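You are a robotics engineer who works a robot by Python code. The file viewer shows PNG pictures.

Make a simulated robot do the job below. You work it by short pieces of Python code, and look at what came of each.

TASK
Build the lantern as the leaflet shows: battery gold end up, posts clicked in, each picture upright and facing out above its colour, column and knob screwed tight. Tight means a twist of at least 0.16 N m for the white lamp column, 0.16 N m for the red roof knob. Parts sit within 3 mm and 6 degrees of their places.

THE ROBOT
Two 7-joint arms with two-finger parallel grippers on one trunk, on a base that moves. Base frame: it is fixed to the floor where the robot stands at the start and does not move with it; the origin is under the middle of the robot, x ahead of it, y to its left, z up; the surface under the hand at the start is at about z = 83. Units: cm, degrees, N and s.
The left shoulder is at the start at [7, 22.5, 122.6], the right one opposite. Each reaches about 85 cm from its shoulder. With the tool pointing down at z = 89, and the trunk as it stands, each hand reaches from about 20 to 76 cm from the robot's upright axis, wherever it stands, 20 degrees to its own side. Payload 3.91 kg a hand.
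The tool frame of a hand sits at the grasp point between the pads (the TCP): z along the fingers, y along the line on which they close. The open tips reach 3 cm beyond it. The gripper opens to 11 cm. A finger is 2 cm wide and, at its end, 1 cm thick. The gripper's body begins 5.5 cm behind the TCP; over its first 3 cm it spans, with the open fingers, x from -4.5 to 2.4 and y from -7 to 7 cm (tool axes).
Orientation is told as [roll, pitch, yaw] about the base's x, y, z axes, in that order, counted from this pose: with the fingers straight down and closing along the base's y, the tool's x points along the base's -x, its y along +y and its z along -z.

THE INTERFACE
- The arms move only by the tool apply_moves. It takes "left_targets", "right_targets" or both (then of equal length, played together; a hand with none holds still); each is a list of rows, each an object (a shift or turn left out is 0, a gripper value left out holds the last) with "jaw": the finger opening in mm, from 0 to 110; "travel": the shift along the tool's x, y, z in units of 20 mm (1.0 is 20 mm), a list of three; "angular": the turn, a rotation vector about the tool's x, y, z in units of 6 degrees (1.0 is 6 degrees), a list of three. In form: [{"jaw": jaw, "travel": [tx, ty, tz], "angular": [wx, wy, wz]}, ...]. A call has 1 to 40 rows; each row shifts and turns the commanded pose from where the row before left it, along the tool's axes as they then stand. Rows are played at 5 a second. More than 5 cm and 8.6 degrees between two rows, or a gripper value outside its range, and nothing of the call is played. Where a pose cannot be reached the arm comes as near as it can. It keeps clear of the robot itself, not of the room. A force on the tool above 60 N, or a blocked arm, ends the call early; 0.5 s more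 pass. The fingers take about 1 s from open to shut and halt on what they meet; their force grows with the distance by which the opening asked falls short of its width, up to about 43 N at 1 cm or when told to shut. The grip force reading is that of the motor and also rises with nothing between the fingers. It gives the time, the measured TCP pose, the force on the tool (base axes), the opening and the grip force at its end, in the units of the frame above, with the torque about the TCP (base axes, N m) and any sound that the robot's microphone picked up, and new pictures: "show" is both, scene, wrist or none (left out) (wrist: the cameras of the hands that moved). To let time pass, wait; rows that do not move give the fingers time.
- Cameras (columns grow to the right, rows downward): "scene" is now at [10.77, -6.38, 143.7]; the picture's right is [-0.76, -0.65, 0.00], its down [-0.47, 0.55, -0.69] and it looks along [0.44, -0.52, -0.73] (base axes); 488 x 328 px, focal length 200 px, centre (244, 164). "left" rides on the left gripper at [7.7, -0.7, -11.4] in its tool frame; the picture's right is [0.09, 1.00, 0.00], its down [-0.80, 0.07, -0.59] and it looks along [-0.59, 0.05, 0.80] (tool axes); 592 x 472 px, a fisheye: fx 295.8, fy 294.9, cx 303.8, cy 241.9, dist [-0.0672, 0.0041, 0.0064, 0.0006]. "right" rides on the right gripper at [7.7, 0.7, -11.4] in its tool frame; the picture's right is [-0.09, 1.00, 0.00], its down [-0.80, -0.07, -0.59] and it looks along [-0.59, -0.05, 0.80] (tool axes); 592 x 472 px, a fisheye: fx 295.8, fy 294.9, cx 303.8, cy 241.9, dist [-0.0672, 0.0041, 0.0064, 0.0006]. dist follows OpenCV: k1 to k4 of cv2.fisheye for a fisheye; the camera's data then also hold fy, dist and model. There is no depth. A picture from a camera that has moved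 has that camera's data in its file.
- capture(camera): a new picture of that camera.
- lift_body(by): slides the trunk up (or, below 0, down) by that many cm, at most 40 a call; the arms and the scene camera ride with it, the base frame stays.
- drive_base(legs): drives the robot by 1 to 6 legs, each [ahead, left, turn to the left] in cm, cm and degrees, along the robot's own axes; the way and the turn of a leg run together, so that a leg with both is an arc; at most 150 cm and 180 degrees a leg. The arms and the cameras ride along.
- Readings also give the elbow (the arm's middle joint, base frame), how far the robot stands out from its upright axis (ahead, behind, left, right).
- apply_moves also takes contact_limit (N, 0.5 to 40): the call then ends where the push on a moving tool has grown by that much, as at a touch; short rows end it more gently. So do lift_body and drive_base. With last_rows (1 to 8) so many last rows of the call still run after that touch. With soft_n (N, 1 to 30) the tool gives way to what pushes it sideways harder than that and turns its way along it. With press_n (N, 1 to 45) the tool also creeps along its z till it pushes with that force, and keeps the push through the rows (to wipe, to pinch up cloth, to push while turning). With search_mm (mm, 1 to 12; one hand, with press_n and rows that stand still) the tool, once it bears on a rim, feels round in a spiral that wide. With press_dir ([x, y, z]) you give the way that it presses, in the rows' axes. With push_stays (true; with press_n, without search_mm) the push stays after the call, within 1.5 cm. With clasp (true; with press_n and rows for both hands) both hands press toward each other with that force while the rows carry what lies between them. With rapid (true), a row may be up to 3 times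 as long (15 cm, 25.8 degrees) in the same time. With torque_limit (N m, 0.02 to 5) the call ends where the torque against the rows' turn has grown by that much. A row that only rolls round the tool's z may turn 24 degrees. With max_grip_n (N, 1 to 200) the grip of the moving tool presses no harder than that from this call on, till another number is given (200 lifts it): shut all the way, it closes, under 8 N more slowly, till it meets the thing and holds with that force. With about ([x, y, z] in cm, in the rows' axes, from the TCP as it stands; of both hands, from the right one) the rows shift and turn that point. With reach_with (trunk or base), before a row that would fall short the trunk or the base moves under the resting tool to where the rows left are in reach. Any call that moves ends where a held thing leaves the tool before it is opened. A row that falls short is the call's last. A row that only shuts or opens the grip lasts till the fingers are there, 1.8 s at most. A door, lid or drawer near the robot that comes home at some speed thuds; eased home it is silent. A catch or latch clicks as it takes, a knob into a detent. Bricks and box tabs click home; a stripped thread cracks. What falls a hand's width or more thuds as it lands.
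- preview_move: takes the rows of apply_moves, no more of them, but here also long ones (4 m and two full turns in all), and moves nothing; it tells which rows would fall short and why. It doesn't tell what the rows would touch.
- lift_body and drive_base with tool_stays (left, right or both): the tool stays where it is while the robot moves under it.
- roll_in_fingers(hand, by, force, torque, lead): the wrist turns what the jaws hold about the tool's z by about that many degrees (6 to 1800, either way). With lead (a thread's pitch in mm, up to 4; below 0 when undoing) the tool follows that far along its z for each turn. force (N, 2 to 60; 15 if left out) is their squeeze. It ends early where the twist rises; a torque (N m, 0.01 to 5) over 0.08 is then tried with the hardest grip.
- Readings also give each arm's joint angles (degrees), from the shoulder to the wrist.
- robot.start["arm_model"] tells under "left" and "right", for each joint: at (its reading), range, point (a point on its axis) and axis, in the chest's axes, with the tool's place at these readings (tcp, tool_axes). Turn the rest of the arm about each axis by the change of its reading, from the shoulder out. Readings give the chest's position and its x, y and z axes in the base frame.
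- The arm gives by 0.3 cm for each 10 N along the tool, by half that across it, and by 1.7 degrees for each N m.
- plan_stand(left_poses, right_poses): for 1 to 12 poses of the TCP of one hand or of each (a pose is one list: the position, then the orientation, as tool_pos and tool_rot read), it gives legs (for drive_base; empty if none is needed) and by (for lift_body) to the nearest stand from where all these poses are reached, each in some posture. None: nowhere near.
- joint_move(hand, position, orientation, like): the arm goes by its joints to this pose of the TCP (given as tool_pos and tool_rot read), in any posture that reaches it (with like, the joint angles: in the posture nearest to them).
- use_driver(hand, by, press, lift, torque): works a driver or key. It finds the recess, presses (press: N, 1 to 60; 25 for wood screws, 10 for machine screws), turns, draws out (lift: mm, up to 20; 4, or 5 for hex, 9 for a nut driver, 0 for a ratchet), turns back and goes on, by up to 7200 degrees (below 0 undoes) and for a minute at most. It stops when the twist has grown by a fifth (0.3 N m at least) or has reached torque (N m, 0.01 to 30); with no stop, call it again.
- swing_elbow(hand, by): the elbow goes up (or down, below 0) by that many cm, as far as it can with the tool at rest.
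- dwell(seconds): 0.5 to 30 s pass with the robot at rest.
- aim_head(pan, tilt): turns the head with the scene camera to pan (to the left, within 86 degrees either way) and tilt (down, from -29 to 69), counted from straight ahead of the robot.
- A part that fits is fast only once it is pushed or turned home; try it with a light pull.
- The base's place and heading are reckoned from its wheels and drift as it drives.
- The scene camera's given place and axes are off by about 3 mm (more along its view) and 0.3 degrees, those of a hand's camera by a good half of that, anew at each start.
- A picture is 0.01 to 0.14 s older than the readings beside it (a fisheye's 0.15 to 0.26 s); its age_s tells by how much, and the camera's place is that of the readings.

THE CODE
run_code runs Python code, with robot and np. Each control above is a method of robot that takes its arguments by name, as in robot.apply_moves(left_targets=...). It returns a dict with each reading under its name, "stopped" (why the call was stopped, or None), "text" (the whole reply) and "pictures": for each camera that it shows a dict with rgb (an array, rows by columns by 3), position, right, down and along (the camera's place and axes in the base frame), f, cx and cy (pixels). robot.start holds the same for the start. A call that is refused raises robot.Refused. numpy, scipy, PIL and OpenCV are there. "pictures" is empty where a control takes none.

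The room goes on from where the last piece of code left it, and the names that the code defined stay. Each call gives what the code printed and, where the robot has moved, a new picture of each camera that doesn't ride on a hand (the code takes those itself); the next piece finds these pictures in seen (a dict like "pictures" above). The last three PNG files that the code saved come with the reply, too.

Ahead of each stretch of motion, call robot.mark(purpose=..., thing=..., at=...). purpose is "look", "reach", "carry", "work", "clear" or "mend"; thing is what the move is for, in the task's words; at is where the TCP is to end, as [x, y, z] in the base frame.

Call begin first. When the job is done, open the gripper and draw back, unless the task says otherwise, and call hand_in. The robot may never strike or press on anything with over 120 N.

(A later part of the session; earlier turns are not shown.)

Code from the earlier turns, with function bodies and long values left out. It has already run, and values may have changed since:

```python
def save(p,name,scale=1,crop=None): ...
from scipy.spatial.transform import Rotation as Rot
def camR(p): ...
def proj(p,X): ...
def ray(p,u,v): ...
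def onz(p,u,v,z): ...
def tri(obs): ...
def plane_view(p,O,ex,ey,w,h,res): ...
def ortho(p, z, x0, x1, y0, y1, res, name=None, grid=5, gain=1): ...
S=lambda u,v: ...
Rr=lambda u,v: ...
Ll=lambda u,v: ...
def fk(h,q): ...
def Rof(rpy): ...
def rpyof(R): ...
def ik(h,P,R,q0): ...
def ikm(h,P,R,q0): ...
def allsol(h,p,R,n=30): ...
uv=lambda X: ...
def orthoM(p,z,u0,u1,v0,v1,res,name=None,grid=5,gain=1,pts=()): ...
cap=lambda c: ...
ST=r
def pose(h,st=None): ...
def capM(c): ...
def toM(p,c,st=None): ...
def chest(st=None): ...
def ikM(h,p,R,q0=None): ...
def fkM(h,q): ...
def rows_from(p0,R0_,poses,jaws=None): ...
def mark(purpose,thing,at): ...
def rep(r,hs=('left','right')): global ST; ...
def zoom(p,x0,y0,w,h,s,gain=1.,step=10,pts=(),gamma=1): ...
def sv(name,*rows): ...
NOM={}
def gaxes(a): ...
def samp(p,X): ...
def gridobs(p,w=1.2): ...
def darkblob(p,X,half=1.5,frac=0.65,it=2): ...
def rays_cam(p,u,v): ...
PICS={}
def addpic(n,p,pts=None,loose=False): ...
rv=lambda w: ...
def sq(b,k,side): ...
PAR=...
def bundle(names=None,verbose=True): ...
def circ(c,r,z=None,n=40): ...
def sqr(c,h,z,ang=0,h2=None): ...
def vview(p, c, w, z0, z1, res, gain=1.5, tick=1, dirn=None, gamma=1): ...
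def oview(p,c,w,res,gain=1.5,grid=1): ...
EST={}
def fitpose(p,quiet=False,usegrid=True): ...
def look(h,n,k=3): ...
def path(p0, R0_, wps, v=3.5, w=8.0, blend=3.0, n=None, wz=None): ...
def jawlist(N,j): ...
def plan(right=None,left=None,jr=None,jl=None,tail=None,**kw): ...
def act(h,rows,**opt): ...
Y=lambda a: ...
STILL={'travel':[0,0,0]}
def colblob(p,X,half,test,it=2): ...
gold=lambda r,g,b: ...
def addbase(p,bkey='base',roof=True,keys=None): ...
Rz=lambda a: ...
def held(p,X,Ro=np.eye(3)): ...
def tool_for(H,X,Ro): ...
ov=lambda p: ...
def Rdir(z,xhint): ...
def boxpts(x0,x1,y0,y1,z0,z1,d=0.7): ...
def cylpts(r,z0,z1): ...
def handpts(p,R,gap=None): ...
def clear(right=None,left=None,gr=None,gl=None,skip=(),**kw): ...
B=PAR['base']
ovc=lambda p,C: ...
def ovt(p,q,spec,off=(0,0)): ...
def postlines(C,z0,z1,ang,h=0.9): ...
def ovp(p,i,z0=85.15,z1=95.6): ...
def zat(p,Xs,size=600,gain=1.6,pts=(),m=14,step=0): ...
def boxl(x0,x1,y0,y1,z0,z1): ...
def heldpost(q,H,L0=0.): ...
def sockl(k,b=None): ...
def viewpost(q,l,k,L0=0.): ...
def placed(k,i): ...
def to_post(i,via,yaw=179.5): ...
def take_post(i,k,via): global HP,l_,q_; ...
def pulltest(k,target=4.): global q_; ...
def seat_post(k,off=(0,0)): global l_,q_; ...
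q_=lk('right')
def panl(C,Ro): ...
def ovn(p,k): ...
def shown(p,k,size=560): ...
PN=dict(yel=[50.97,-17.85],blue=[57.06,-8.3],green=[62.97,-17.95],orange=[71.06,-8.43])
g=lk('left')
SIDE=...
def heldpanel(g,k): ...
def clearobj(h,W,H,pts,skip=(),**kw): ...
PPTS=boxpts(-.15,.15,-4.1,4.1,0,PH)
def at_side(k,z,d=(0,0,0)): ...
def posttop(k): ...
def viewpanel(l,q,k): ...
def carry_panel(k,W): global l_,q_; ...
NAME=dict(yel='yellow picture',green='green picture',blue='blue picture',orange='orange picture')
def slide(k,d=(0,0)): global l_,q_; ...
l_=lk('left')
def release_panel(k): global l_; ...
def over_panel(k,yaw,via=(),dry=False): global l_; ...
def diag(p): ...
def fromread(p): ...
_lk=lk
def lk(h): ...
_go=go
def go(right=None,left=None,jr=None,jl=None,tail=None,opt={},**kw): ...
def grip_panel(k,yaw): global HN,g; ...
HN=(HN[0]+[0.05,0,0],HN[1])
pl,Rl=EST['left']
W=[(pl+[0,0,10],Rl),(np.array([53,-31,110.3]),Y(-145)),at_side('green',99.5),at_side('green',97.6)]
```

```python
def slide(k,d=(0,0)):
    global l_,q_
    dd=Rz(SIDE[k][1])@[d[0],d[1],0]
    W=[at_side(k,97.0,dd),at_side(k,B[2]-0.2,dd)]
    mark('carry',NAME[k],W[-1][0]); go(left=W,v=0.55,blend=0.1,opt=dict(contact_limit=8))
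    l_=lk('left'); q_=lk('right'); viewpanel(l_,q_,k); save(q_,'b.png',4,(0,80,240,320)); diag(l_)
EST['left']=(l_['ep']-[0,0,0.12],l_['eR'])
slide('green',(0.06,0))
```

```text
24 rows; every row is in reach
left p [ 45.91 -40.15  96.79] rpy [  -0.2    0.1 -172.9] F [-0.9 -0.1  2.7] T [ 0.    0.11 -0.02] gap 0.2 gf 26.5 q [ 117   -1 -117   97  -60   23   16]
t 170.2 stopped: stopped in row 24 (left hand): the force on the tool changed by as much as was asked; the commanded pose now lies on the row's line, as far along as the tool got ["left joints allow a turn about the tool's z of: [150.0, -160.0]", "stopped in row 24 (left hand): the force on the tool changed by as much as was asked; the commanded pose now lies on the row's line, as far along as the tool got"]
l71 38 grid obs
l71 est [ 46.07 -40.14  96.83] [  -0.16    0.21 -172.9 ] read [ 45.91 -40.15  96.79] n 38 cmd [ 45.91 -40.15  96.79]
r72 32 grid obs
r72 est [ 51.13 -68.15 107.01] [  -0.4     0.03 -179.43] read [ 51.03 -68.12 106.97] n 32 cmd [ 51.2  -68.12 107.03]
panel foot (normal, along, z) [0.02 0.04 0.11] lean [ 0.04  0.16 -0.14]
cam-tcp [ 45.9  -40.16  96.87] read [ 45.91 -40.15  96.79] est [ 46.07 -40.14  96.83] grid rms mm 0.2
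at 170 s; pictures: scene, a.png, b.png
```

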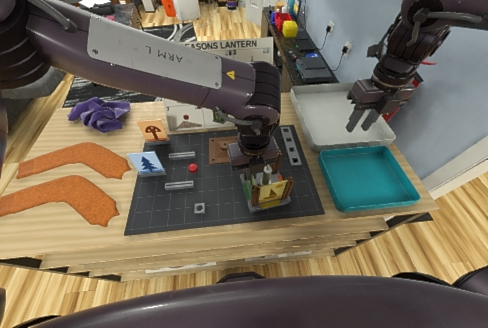

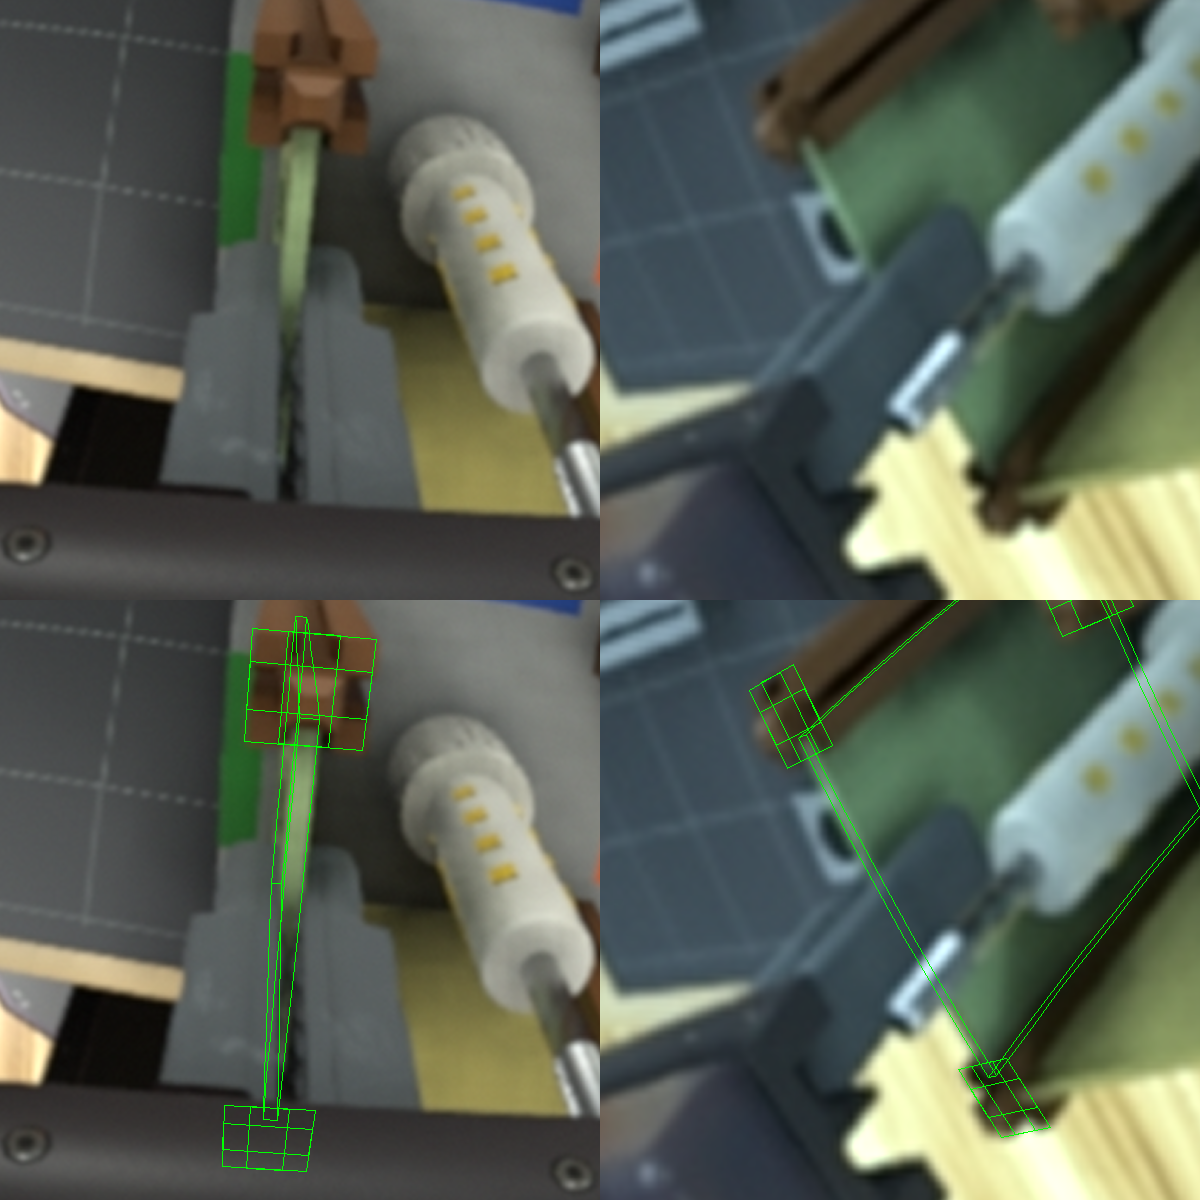

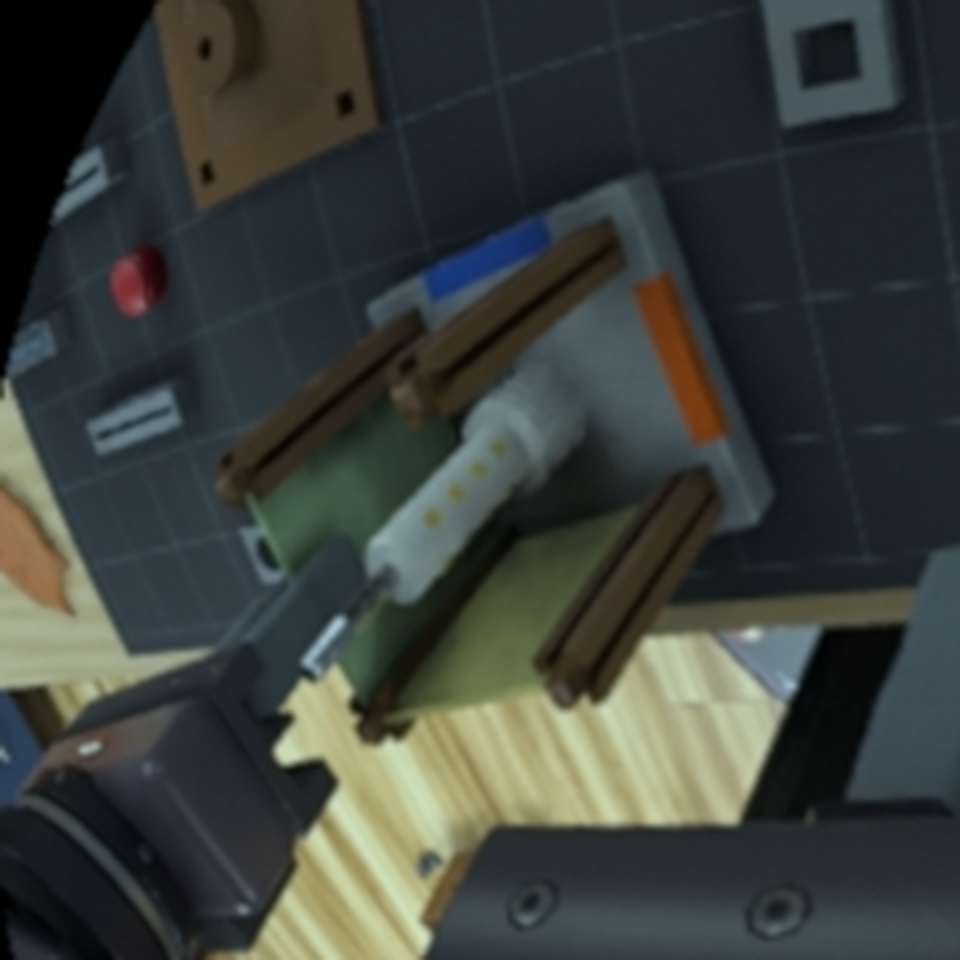

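```python
PBZ=84.15; PH=10.22
release_panel('green'); over_panel('blue',-90.5,[([48.5,-32,105.5],Y(-155))]); diag(l_)
c=PN['blue']; sv('c.png',[np.array(ortho(l_,z,c[0]-3,c[0]+3.001,c[1]-5.5,c[1]+5.501,60,None,1,1.2)) for z in (94.35,85.55)])
```

```text
left p [ 45.97 -40.04  96.79] rpy [  -0.3    0.  -172.9] F [-0.2  0.5 -0.6] T [ 0.02 -0.   -0.01] gap 1.81 gf 0.0 q [ 117   -1 -117   97  -60   23   16]
t 171.3 stopped: None ["left joints allow a turn about the tool's z of: [150.0, -160.0]"]
l73 39 grid obs
l73 est [ 46.12 -40.12  96.75] [  -0.24    0.17 -172.9 ] read [ 45.97 -40.04  96.79] n 39 cmd [ 46.07 -40.14  96.83]
clearances of 17 {'hands': (16.2, 2), 'l:yel': (3.6, 0), 'l:green': (0.8, 0), 'l:col': (1.6, 0), 'l:NL': (2.8, 0), 'l:FL': (2.6, 0), 'l:blue': (1.9, 16)}
left qmin [ 117.   -1. -131.   92.  -72.   21.   14.    0.] qmax [ 129.   41. -114.  104.  -62.   35.   48.    0.]
18 rows; every row is in reach
left p [56.9  -7.99 99.03] rpy [ -0.2  -0.  -90.3] F [-0.3 -0.2  0.3] T [-0.01 -0.   -0.02] gap 3.23 gf 0.1 q [ 120   42 -128   94  -71   20   49]
t 175.1 stopped: None ["left joints allow a turn about the tool's z of: [220.0, -120.0]"]
l74 21 grid obs
l74 est [57.03 -7.98 99.34] [ -0.08  -0.11 -90.19] read [56.9  -7.99 99.03] n 21 cmd [57.21 -8.3  99.  ]
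!! stale picture; using readings [57.03 -8.03 99.09]
cam-tcp [56.93 -8.06 99.1 ] read [56.9  -7.99 99.03] est [57.03 -7.98 99.34] grid rms mm 0.38
at 175 s; pictures: scene, a.png, b.png, c.png
```

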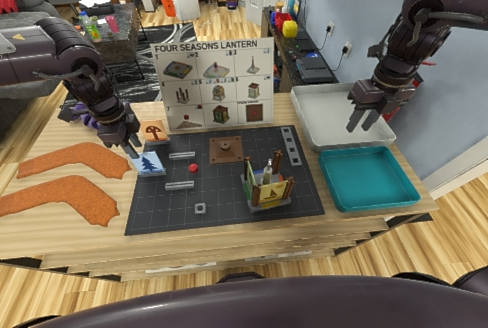

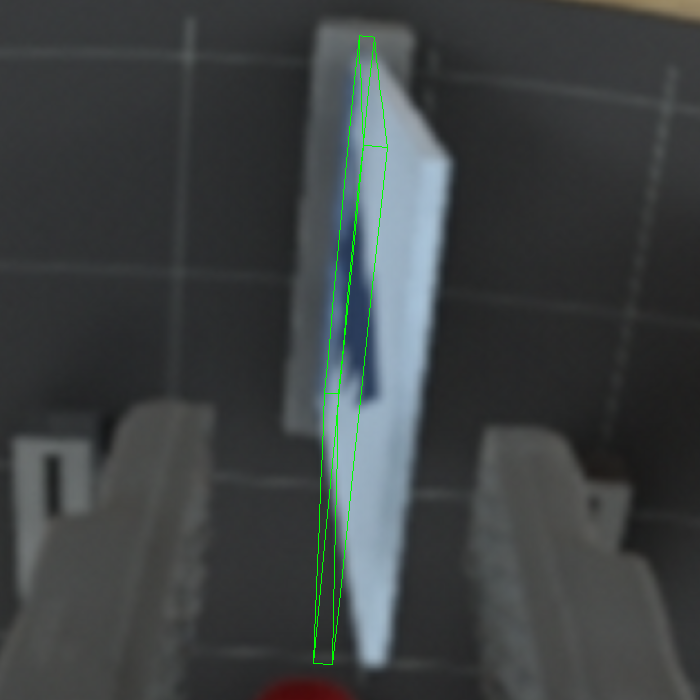

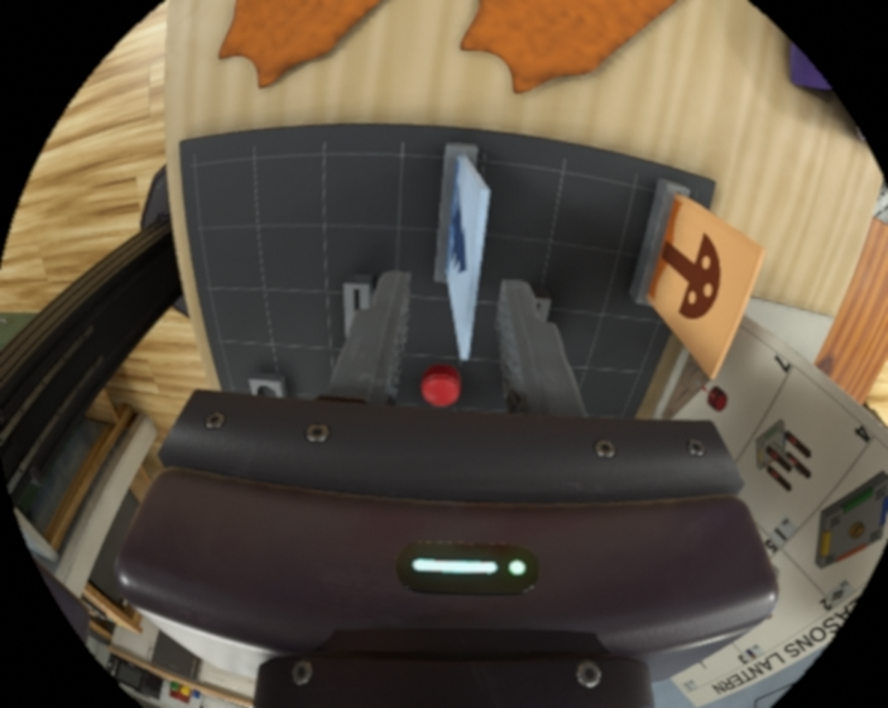

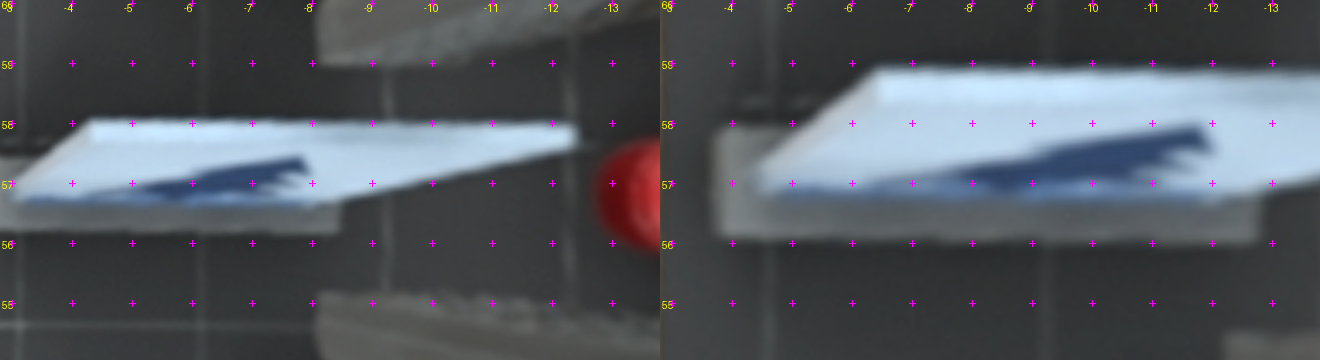

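```python
PN['blue']=[57.02,-8.33]
grip_panel('blue',-90.5); diag(g)
sv('c.png',[zoom(PICS['l60'],290,90,40,70,8,1.1,5),zoom(g,290,90,40,70,8,1.1,5)])
assert 0.12<ST['left_finger_gap']<0.35
pl,Rl=EST['left']
W=[(pl+[0,0,6],Rl),(np.array([55,-22,108]),Y(-175)),at_side('blue',99.3,[1,0.5,0]),at_side('blue',97.6)]
kw=dict(v=3.2,w=8,blend=[5,5,1.5]); clear(left=W,skip=('blue',),**kw); clearobj('left',W,HN,PPTS,('blue',),**kw); go(left=W,dry=True,**kw)
print([ (p.round(1),rpyof(R).round(0)[2]) for p,R in path(pl,Rl,W,**kw)[:6]])
```

```text
6 rows; every row is in reach
left p [56.93 -8.39 94.79] rpy [  0.    0.  -90.7] F [0.9 1.3 2.2] T [-0.04 -0.07  0.04] gap 0.19 gf 43.0 q [ 114   42 -129   94  -67   16   49]
t 177.9 stopped: None ["left joints allow a turn about the tool's z of: [220.0, -130.0]"]
l75 22 grid obs
l75 est [57.07 -8.36 94.82] [  0.14   0.14 -90.76] read [56.93 -8.39 94.79] n 22 cmd [57.02 -8.33 94.9 ]
in hand [ 0.01  0.   10.67] [ 0.0024  0.     -1.    ]
cam-tcp [56.99 -8.42 94.83] read [56.93 -8.39 94.79] est [57.07 -8.36 94.82] grid rms mm 0.16
clearances of 26 {'hands': (7.1, 25)}
left qmin [ 114.  -11. -129.   75.  -71.   17.  -85.    0.] qmax [ 131.   41. -118.   96.  -64.   47.   49.    0.]
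held clear {'FL': (0.5, 39), 'green': (1.6, 39), 'FR': (0.5, 39), 'col': (3.7, 39)}
27 rows; every row is in reach
[(array([57.1, -8.4, 96.1]), np.float64(-91.0)), (array([57.1, -8.4, 98.2]), np.float64(-91.0)), (array([57. , -8.7, 99.5]), np.float64(-93.0)), (array([ 56.9,  -9.5, 100.7]), np.float64(-101.0)), (array([ 56.7, -10.8, 101.9]), np.float64(-109.0)), (array([ 56.4, -12.5, 103. ]), np.float64(-117.0))]
at 178 s; pictures: scene, b.png, c.png
```

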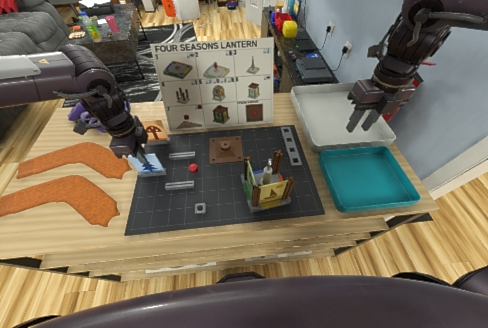

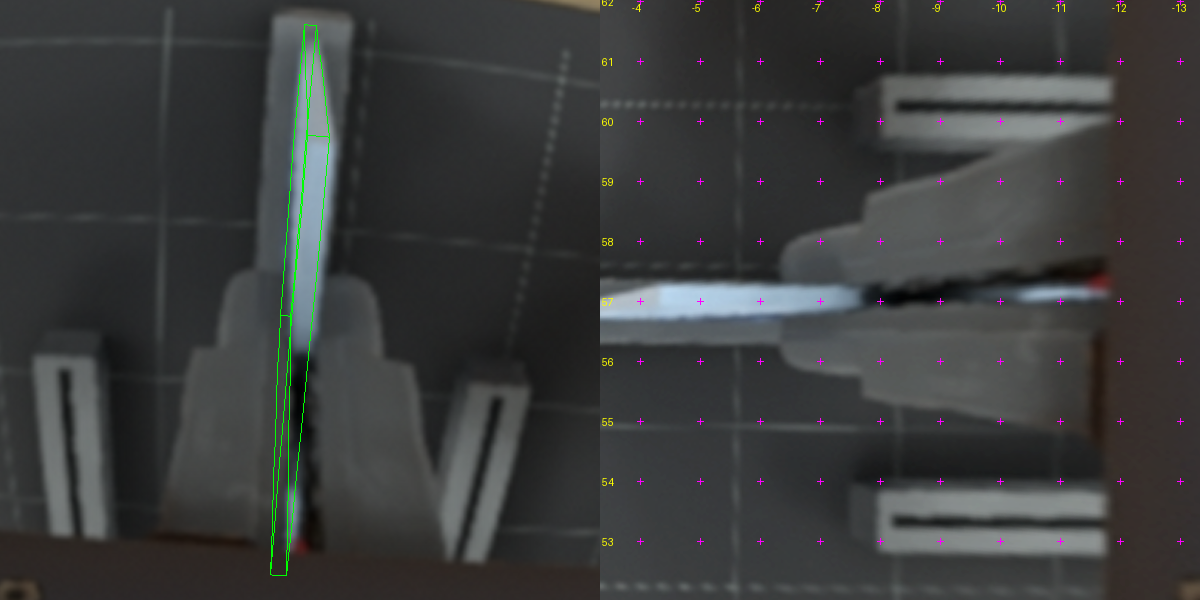

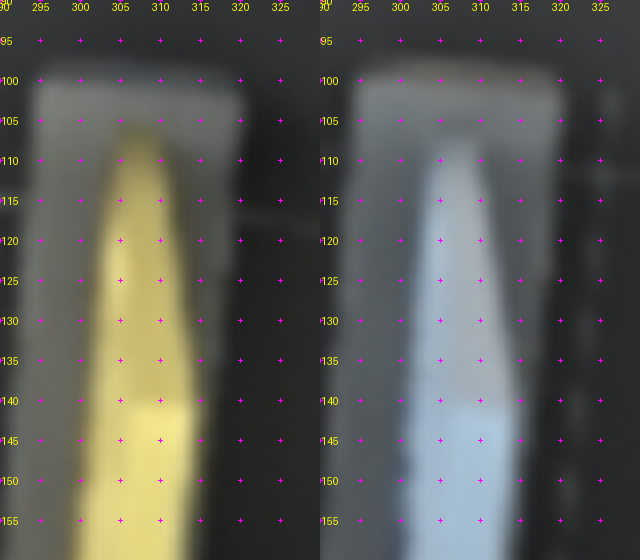

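```python
HN=(HN[0]+[-0.03,0,0],HN[1])
W=[(pl+[0,0,6],Rl),(np.array([55,-22,108]),Y(-175)),at_side('blue',99.3,[1,0.5,0]),at_side('blue',97.6)]
carry_panel('blue',W); save(l_,'b.png',1.5); diag(l_)
```

```text
clearances of 26 {'hands': (7.1, 25)}
left qmin [ 114.  -11. -129.   75.  -71.   17.  -85.    0.] qmax [ 131.   41. -118.   96.  -64.   47.   49.    0.]
held clear {'FL': (0.5, 39), 'green': (1.6, 39), 'FR': (0.5, 39), 'col': (3.7, 39)}
27 rows; every row is in reach
left p [ 51.22 -44.13 108.36] rpy [ 0.4  0.5 97.4] F [0.3 0.4 0. ] T [0.01 0.01 0.01] gap 0.19 gf 25.8 q [ 134  -10 -122   81  -54   48  -77]
t 183.4 stopped: None ["left joints allow a turn about the tool's z of: [40.0, -260.0]"]
l76 34 grid obs
l76 est [ 51.34 -44.18 108.64] [ 0.37  0.68 97.23] read [ 51.22 -44.13 108.36] n 33 cmd [ 51.14 -44.08 108.27]
r77 31 grid obs
r77 est [ 51.2  -68.11 107.07] [  -0.35   -0.09 -179.42] read [ 51.17 -68.01 106.96] n 31 cmd [ 51.13 -68.15 107.01]
panel foot (normal, along, z) [-0.12  0.22 12.05] lean [ 0.54 -0.37 -0.01]
cam-tcp [ 51.22 -44.01 108.47] read [ 51.22 -44.13 108.36] est [ 51.34 -44.18 108.64] grid rms mm 0.36
at 183 s; pictures: scene, a.png, b.png
```

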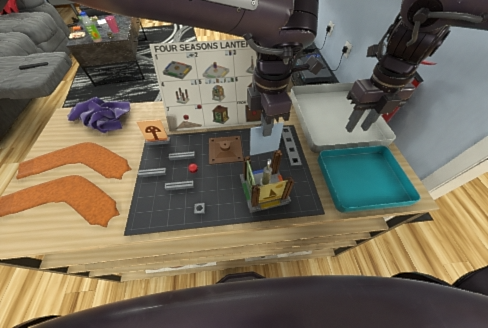

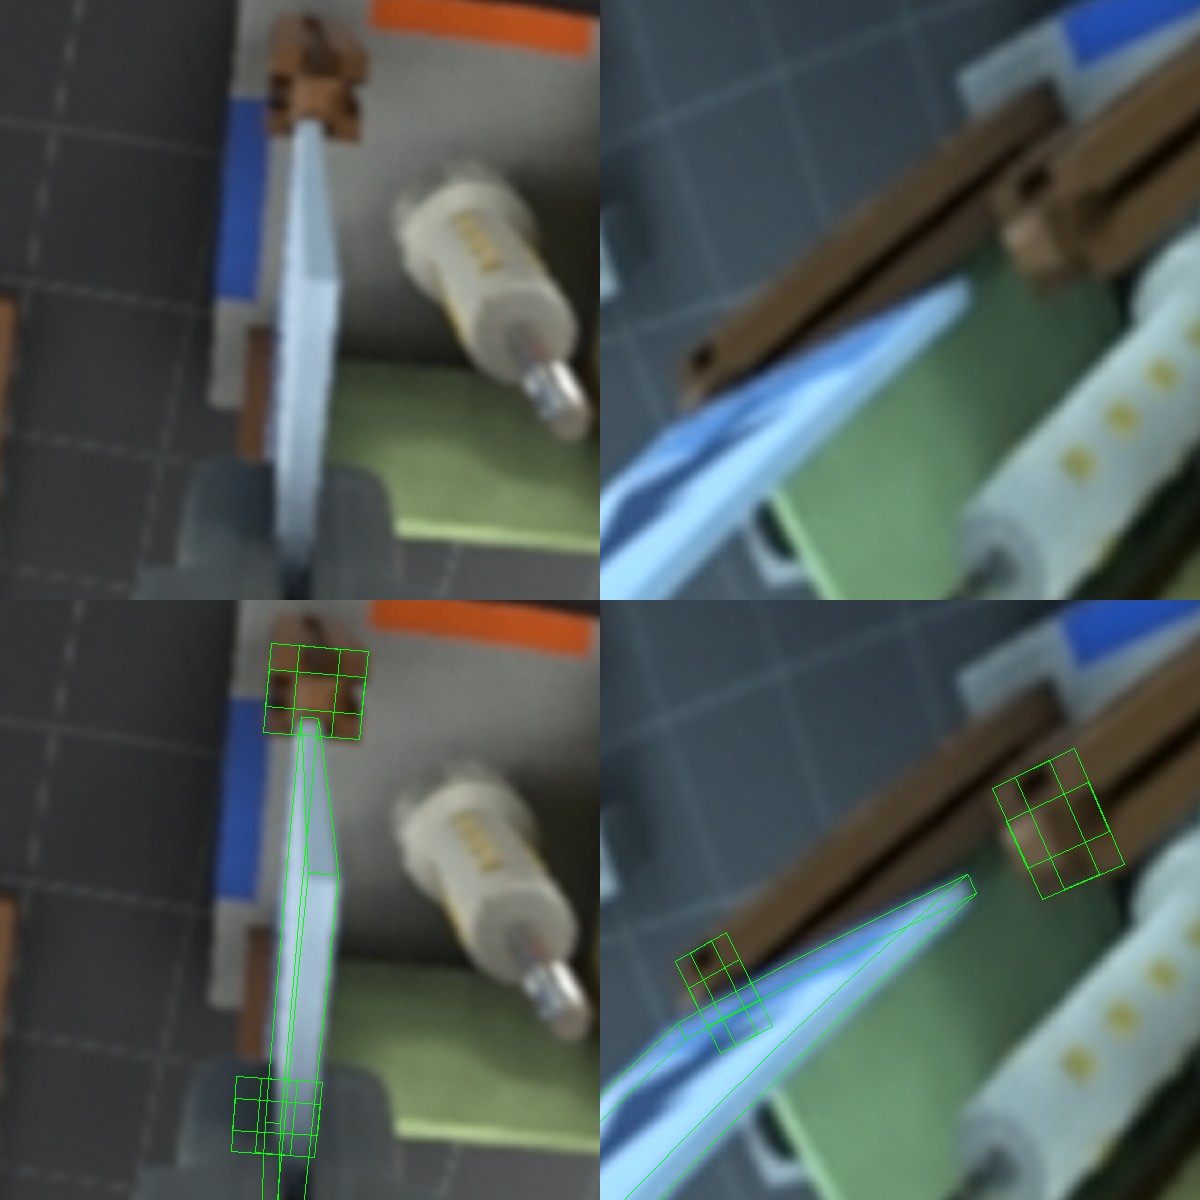

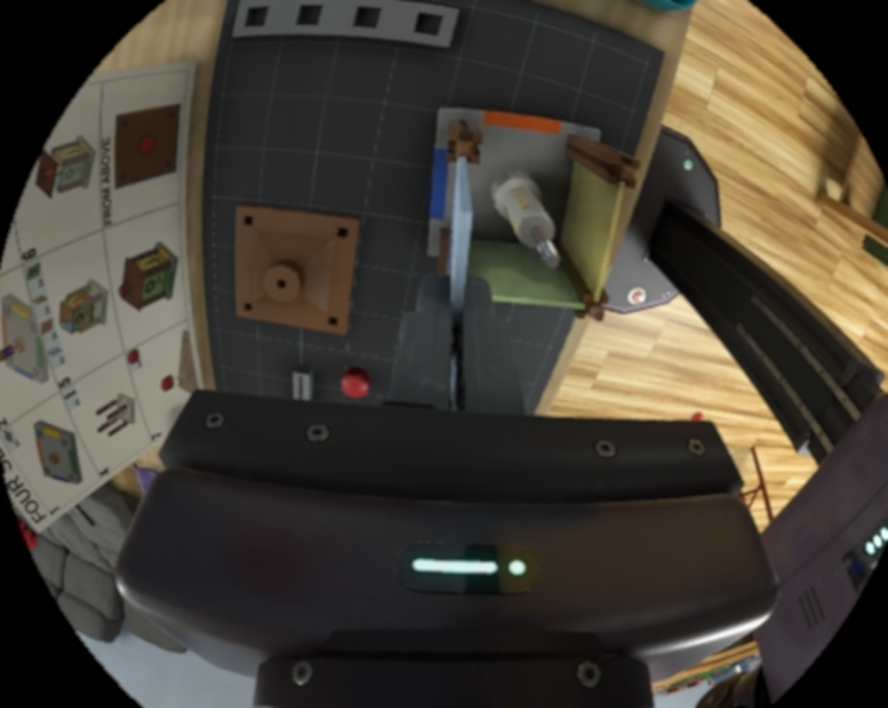

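```python
EST['left']=(l_['ep']-[0,0,0.15],l_['eR'])
slide('blue',(-0.02,0.09))
```

```text
24 rows; every row is in reach
left p [ 50.92 -44.2   96.55] rpy [ 0.  -0.1 97.3] F [-0.4  1.2  0.5] T [0.06 0.   0.  ] gap 0.19 gf 27.0 q [ 118  -12 -124   80  -54   33  -77]
t 189.3 stopped: stopped in row 24 (left hand): the force on the tool changed by as much as was asked; the commanded pose now lies on the row's line, as far along as the tool got ["left joints allow a turn about the tool's z of: [60.0, -260.0]", "stopped in row 24 (left hand): the force on the tool changed by as much as was asked; the commanded pose now lies on the row's line, as far along as the tool got"]
l78 24 grid obs
l78 est [ 51.05 -44.17  96.62] [-0.04 -0.08 97.35] read [ 50.92 -44.2   96.55] n 24 cmd [ 50.92 -44.2   96.55]
r79 29 grid obs
r79 est [ 51.19 -68.15 107.1 ] [  -0.35   -0.08 -179.43] read [ 51.05 -68.13 107.1 ] n 28 cmd [ 51.2  -68.11 107.07]
panel foot (normal, along, z) [0.09 0.04 0.03] lean [-0.22  0.04  0.11]
cam-tcp [ 50.92 -44.02  96.69] read [ 50.92 -44.2   96.55] est [ 51.05 -44.17  96.62] grid rms mm 0.16
at 189 s; pictures: scene, a.png, b.png
```

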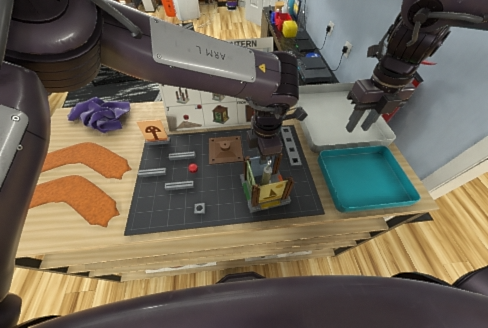

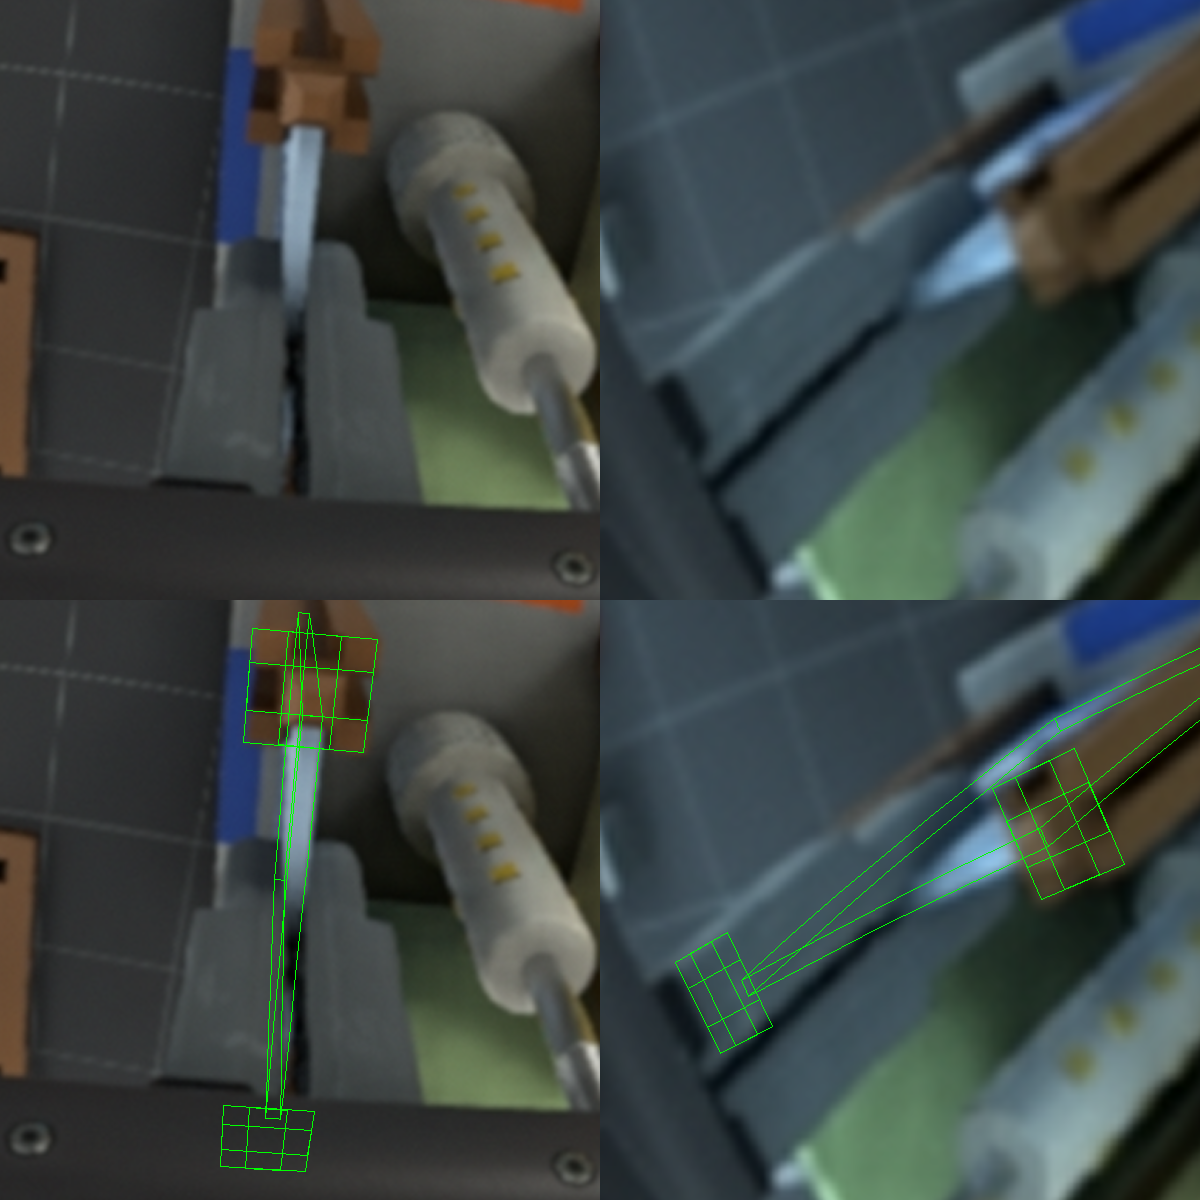

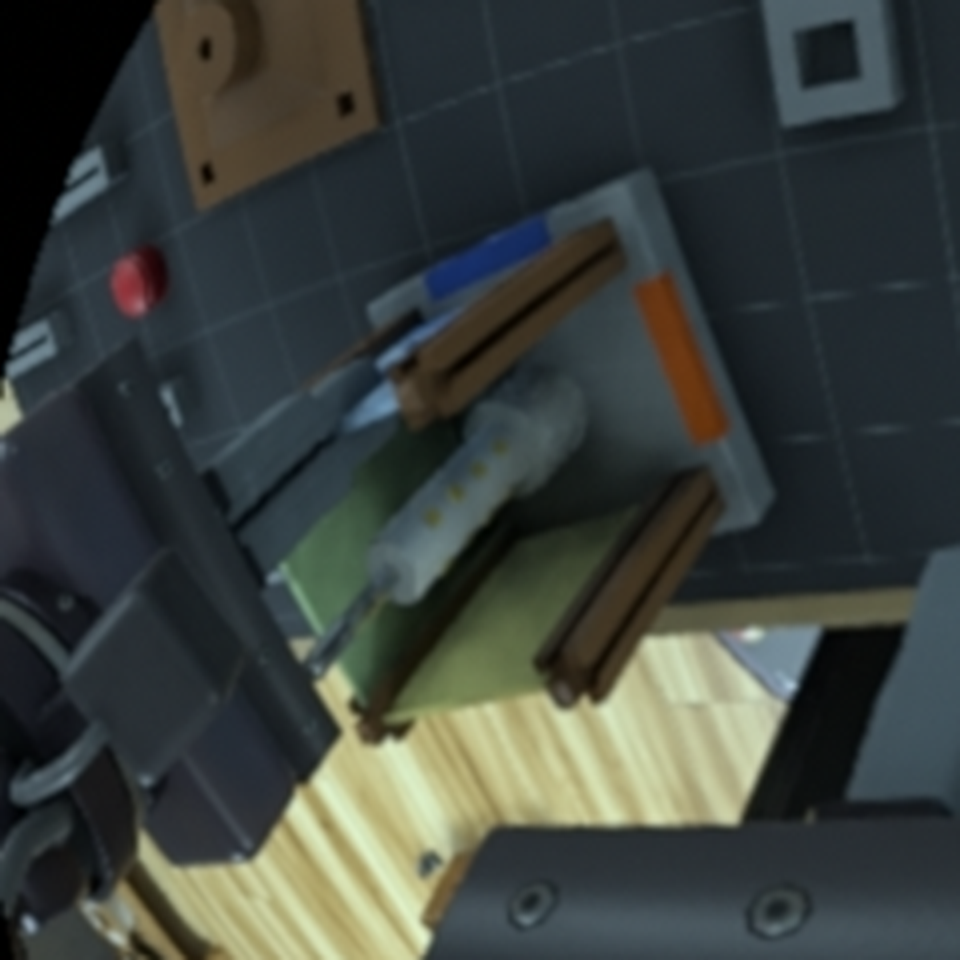

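```python
release_panel('blue')
T=np.array(PN['orange']+[0.]); pl,Rl=EST['left']
print(robot.preview_move(left_targets=rows_from(pl,Rl,[(pl+[0,0,8.5],Rl),(T+[0,0,104],Y(-270.5)),(T+[0,0,94.9],Y(-270.5)),(T+[0,0,101],Y(-270.5)),(np.array([57,-46,110]),Y(-190)),(np.r_[SIDE['orange'][0][:2],109],Y(-172.8)),(np.r_[SIDE['orange'][0][:2],96.5],Y(-172.8))]))['text'])
over_panel('orange',-270.5); diag(l_)
c=PN['orange']; sv('c.png',[np.array(ortho(l_,z,c[0]-3,c[0]+3.001,c[1]-5.5,c[1]+5.501,60,None,1,1.2)) for z in (94.35,85.55)])
```

```text
left p [ 51.09 -44.21  96.65] rpy [ 0.1 -0.2 97.3] F [-0.7 -0.7  0.1] T [-0.01  0.03 -0.03] gap 1.8 gf 0.0 q [ 118  -12 -124   80  -54   33  -77]
t 190.2 stopped: None ["left joints allow a turn about the tool's z of: [60.0, -260.0]"]
l80 24 grid obs
l80 est [ 51.09 -44.33  96.66] [ 0.06 -0.08 97.34] read [ 51.09 -44.21  96.65] n 24 cmd [ 51.05 -44.17  96.62]
left hand would fall short: row 5 (row 5: the arm would meet the robot's body; short by 2.1 cm and 4.0 degrees; another posture of the arm reaches the last pose; with reach_with the robot looks for a place from which the rows are in reach)
clearances of 19 {'hands': (6.6, 2), 'l:blue': (0.7, 0), 'l:green': (3.7, 0), 'l:col': (1.6, 0), 'l:FL': (2.9, 0), 'l:FR': (2.5, 1), 'l:orange': (1.9, 18)}
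left qmin [ 105.  -10. -145.   38.  -71.   29. -151.    0.] qmax [ 124.   13. -117.   80.  -64.   51.  -83.    0.]
20 rows; every row is in reach
left p [70.96 -8.14 99.07] rpy [-0.2 -0.3 89.7] F [-0.5 -0.2 -0.6] T [ 0.02 -0.02  0.01] gap 3.19 gf 0.0 q [ 108   14 -141   44  -67   44 -147]
t 194.9 stopped: None ["left joints allow a turn about the tool's z of: [30.0, -330.0]"]
l81 22 grid obs
l81 est [71.15 -8.37 99.1 ] [-0.16 -0.15 89.75] read [70.96 -8.14 99.07] n 22 cmd [71.21 -8.43 99.  ]
cam-tcp [71.05 -8.26 99.07] read [70.96 -8.14 99.07] est [71.15 -8.37 99.1 ] grid rms mm 0.23
at 195 s; pictures: scene, a.png, b.png, c.png
```

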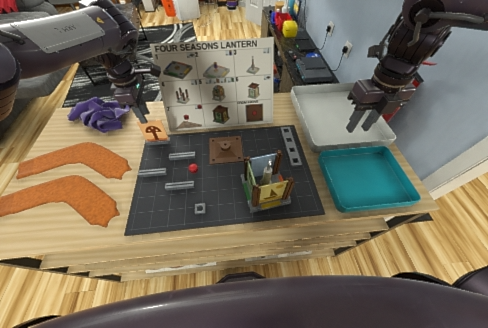

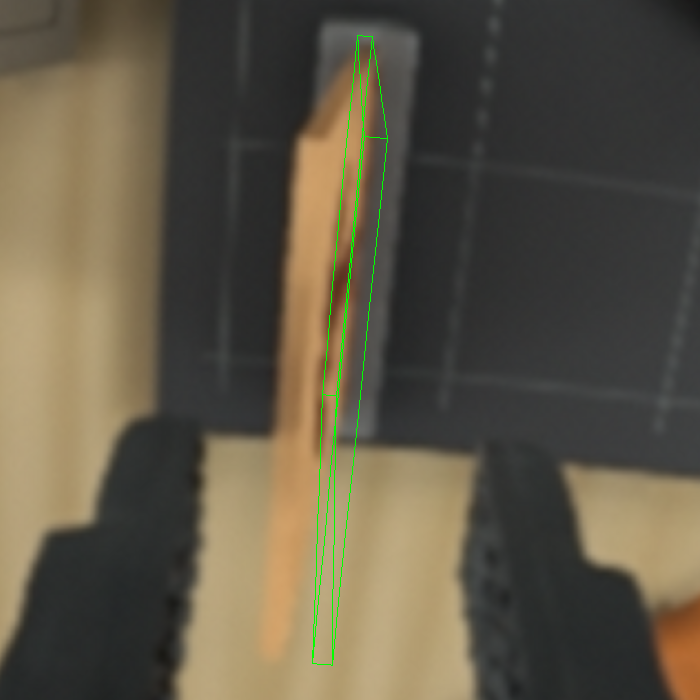

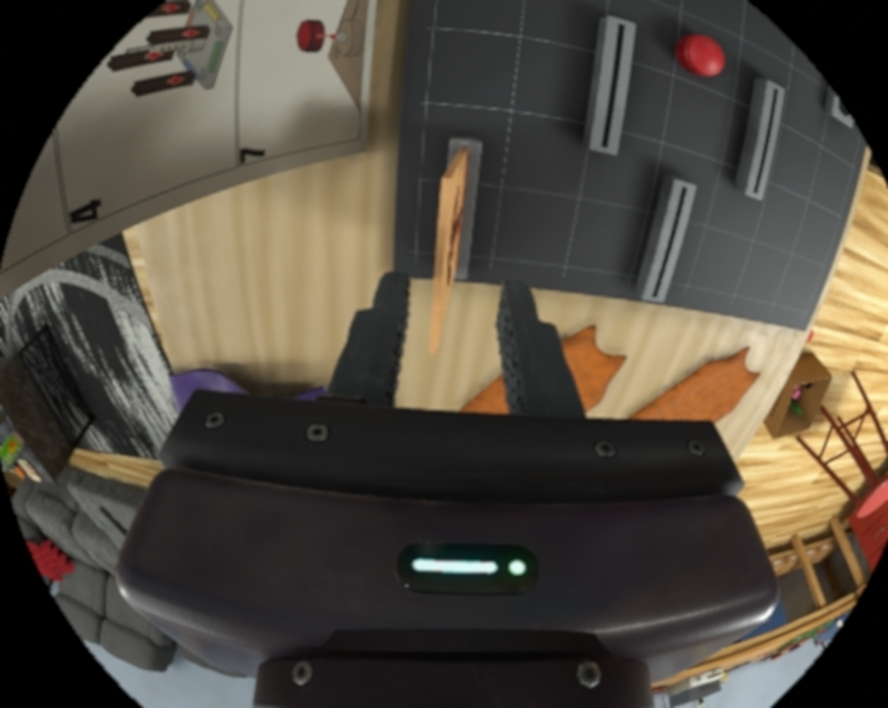

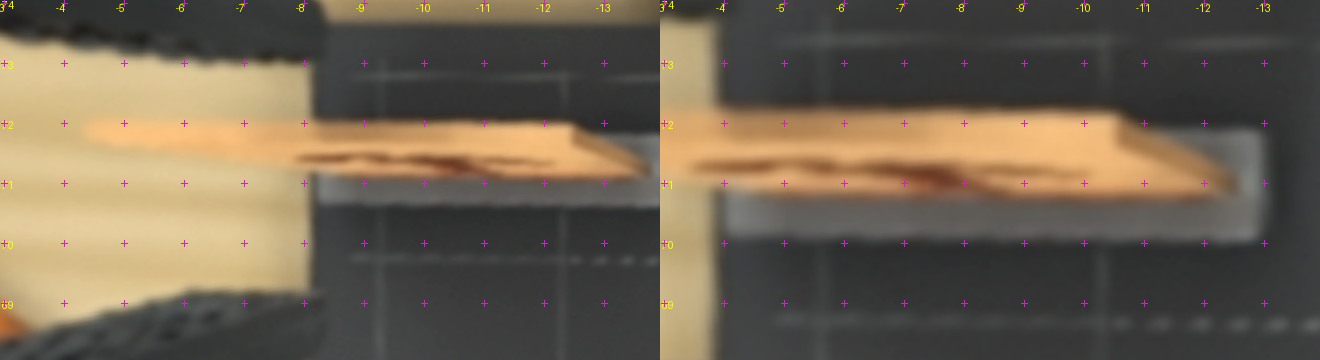

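```python
PN['orange']=[71.0,-8.46]
grip_panel('orange',-270.5); diag(g)
sv('c.png',[zoom(PICS['l60'],290,90,40,70,8,1.1,5),zoom(g,290,90,40,70,8,1.1,5)])
pl,Rl=EST['left']
W=[(pl+[0,0,6],Rl),(np.array([56,-29,112.5]),Y(-215)),at_side('orange',102.6,[0,0,0]),at_side('orange',97.6)]
kw=dict(v=3.2,w=8,blend=[5,5,1.5]); clear(left=W,skip=('orange',),**kw); clearobj('left',W,HN,PPTS,('orange',),**kw); go(left=W+[at_side('orange',85.7)],dry=True,v=3.2,w=8,blend=[5,5,1.5,1])
```

```text
6 rows; every row is in reach
left p [70.95 -8.32 94.92] rpy [-0.1 -0.1 89.3] F [-0.1 -0.3  0.6] T [ 0.03 -0.02  0.  ] gap 0.19 gf 26.8 q [ 102   15 -135   42  -67   38 -149]
t 198.3 stopped: None ["left joints allow a turn about the tool's z of: [30.0, -340.0]"]
l82 19 grid obs
l82 est [70.97 -8.5  94.92] [-0.09 -0.07 89.22] read [70.95 -8.32 94.92] n 19 cmd [71.   -8.46 94.9 ]
in hand [-0.03  0.   10.77] [-0.0012  0.     -1.    ]
cam-tcp [70.84 -8.42 94.9 ] read [70.95 -8.32 94.92] est [70.97 -8.5  94.92] grid rms mm 0.2
clearances of 21 {'hands': (7.1, 20)}
left qmin [ 102.  -18. -139.   38.  -72.   39. -150.    0.] qmax [ 137.   16. -114.   86.  -63.   53.   13.    0.]
held clear {'col': (1.7, 32), 'NR': (0.5, 39), 'FR': (0.5, 39), 'yel': (1.6, 39), 'blue': (1.6, 39)}
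26 rows; every row is in reach
at 198 s; pictures: scene, b.png, c.png
```

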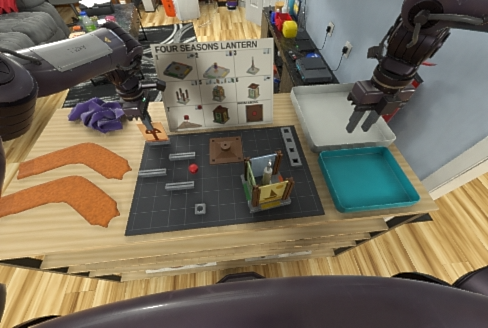

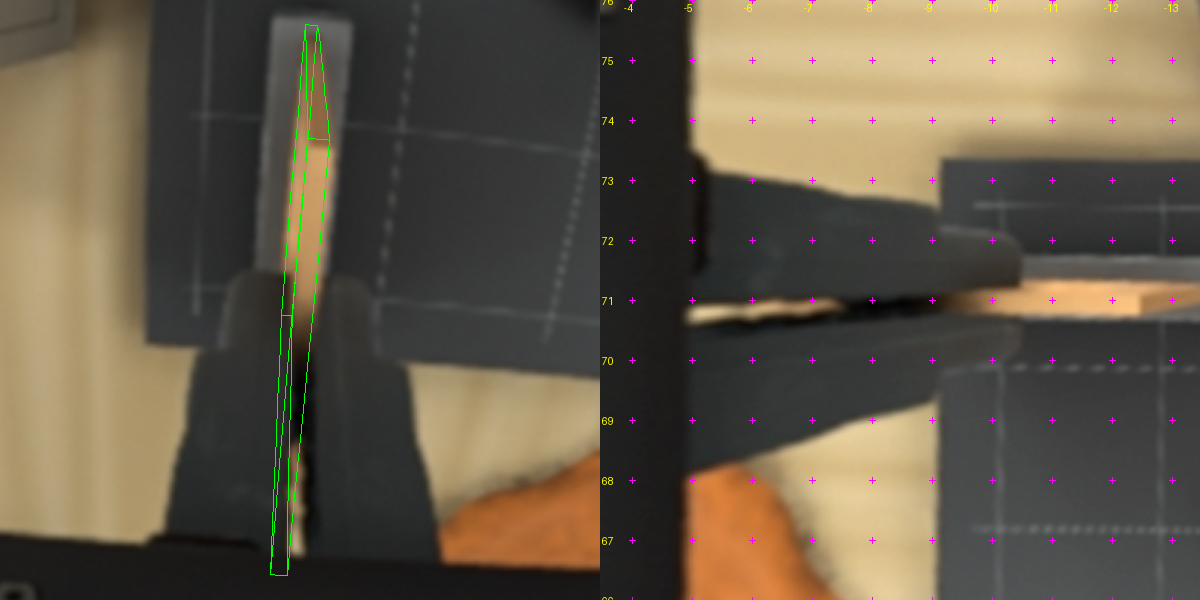

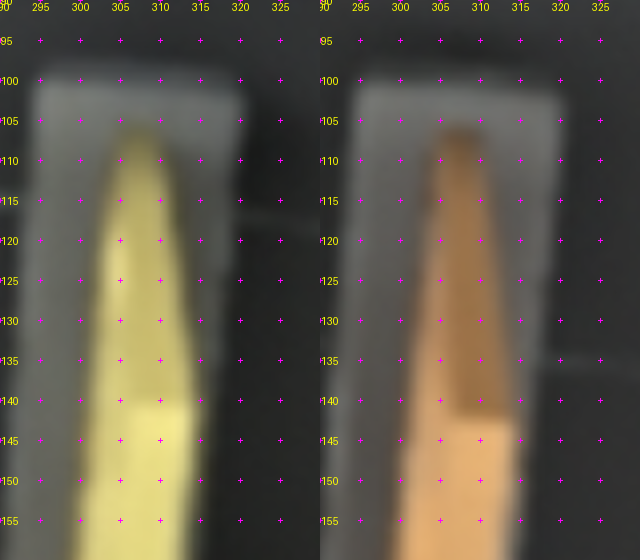

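```python
HN=(HN[0]+[-0.02,0,0],HN[1])
W=[(pl+[0,0,6],Rl),(np.array([56,-29,113]),Y(-215)),at_side('orange',103,[0,0,0]),at_side('orange',97.6)]
carry_panel('orange',W); save(l_,'b.png',1.5); diag(l_)
```

```text
clearances of 21 {'hands': (7.1, 20)}
left qmin [ 102.  -18. -139.   38.  -72.   39. -150.    0.] qmax [ 137.   16. -114.   85.  -63.   54.   13.    0.]
held clear {'col': (2.1, 32), 'NR': (0.5, 39), 'FR': (0.5, 39), 'yel': (1.6, 39), 'blue': (1.6, 39)}
22 rows; every row is in reach
left p [ 47.22 -49.2  108.38] rpy [   0.    -0.1 -172.6] F [-0.2  0.3 -1. ] T [-0.02  0.   -0.02] gap 0.19 gf 26.8 q [ 126  -15 -109   74  -71   41    9]
t 203.6 stopped: None ["left joints allow a turn about the tool's z of: [10.0, -170.0]"]
l83 41 grid obs
l83 est [ 47.4  -49.2  108.44] [   0.15   -0.08 -172.71] read [ 47.22 -49.2  108.38] n 41 cmd [ 47.22 -49.22 108.37]
r84 34 grid obs
r84 est [ 51.17 -68.14 107.1 ] [  -0.36   -0.08 -179.42] read [ 51.04 -68.14 107.1 ] n 34 cmd [ 51.19 -68.15 107.1 ]
panel foot (normal, along, z) [-0.03 -0.19 11.74] lean [0.01 0.15 0.05]
cam-tcp [ 47.39 -49.11 108.46] read [ 47.22 -49.2  108.38] est [ 47.4  -49.2  108.44] grid rms mm 0.25
at 204 s; pictures: scene, a.png, b.png
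```

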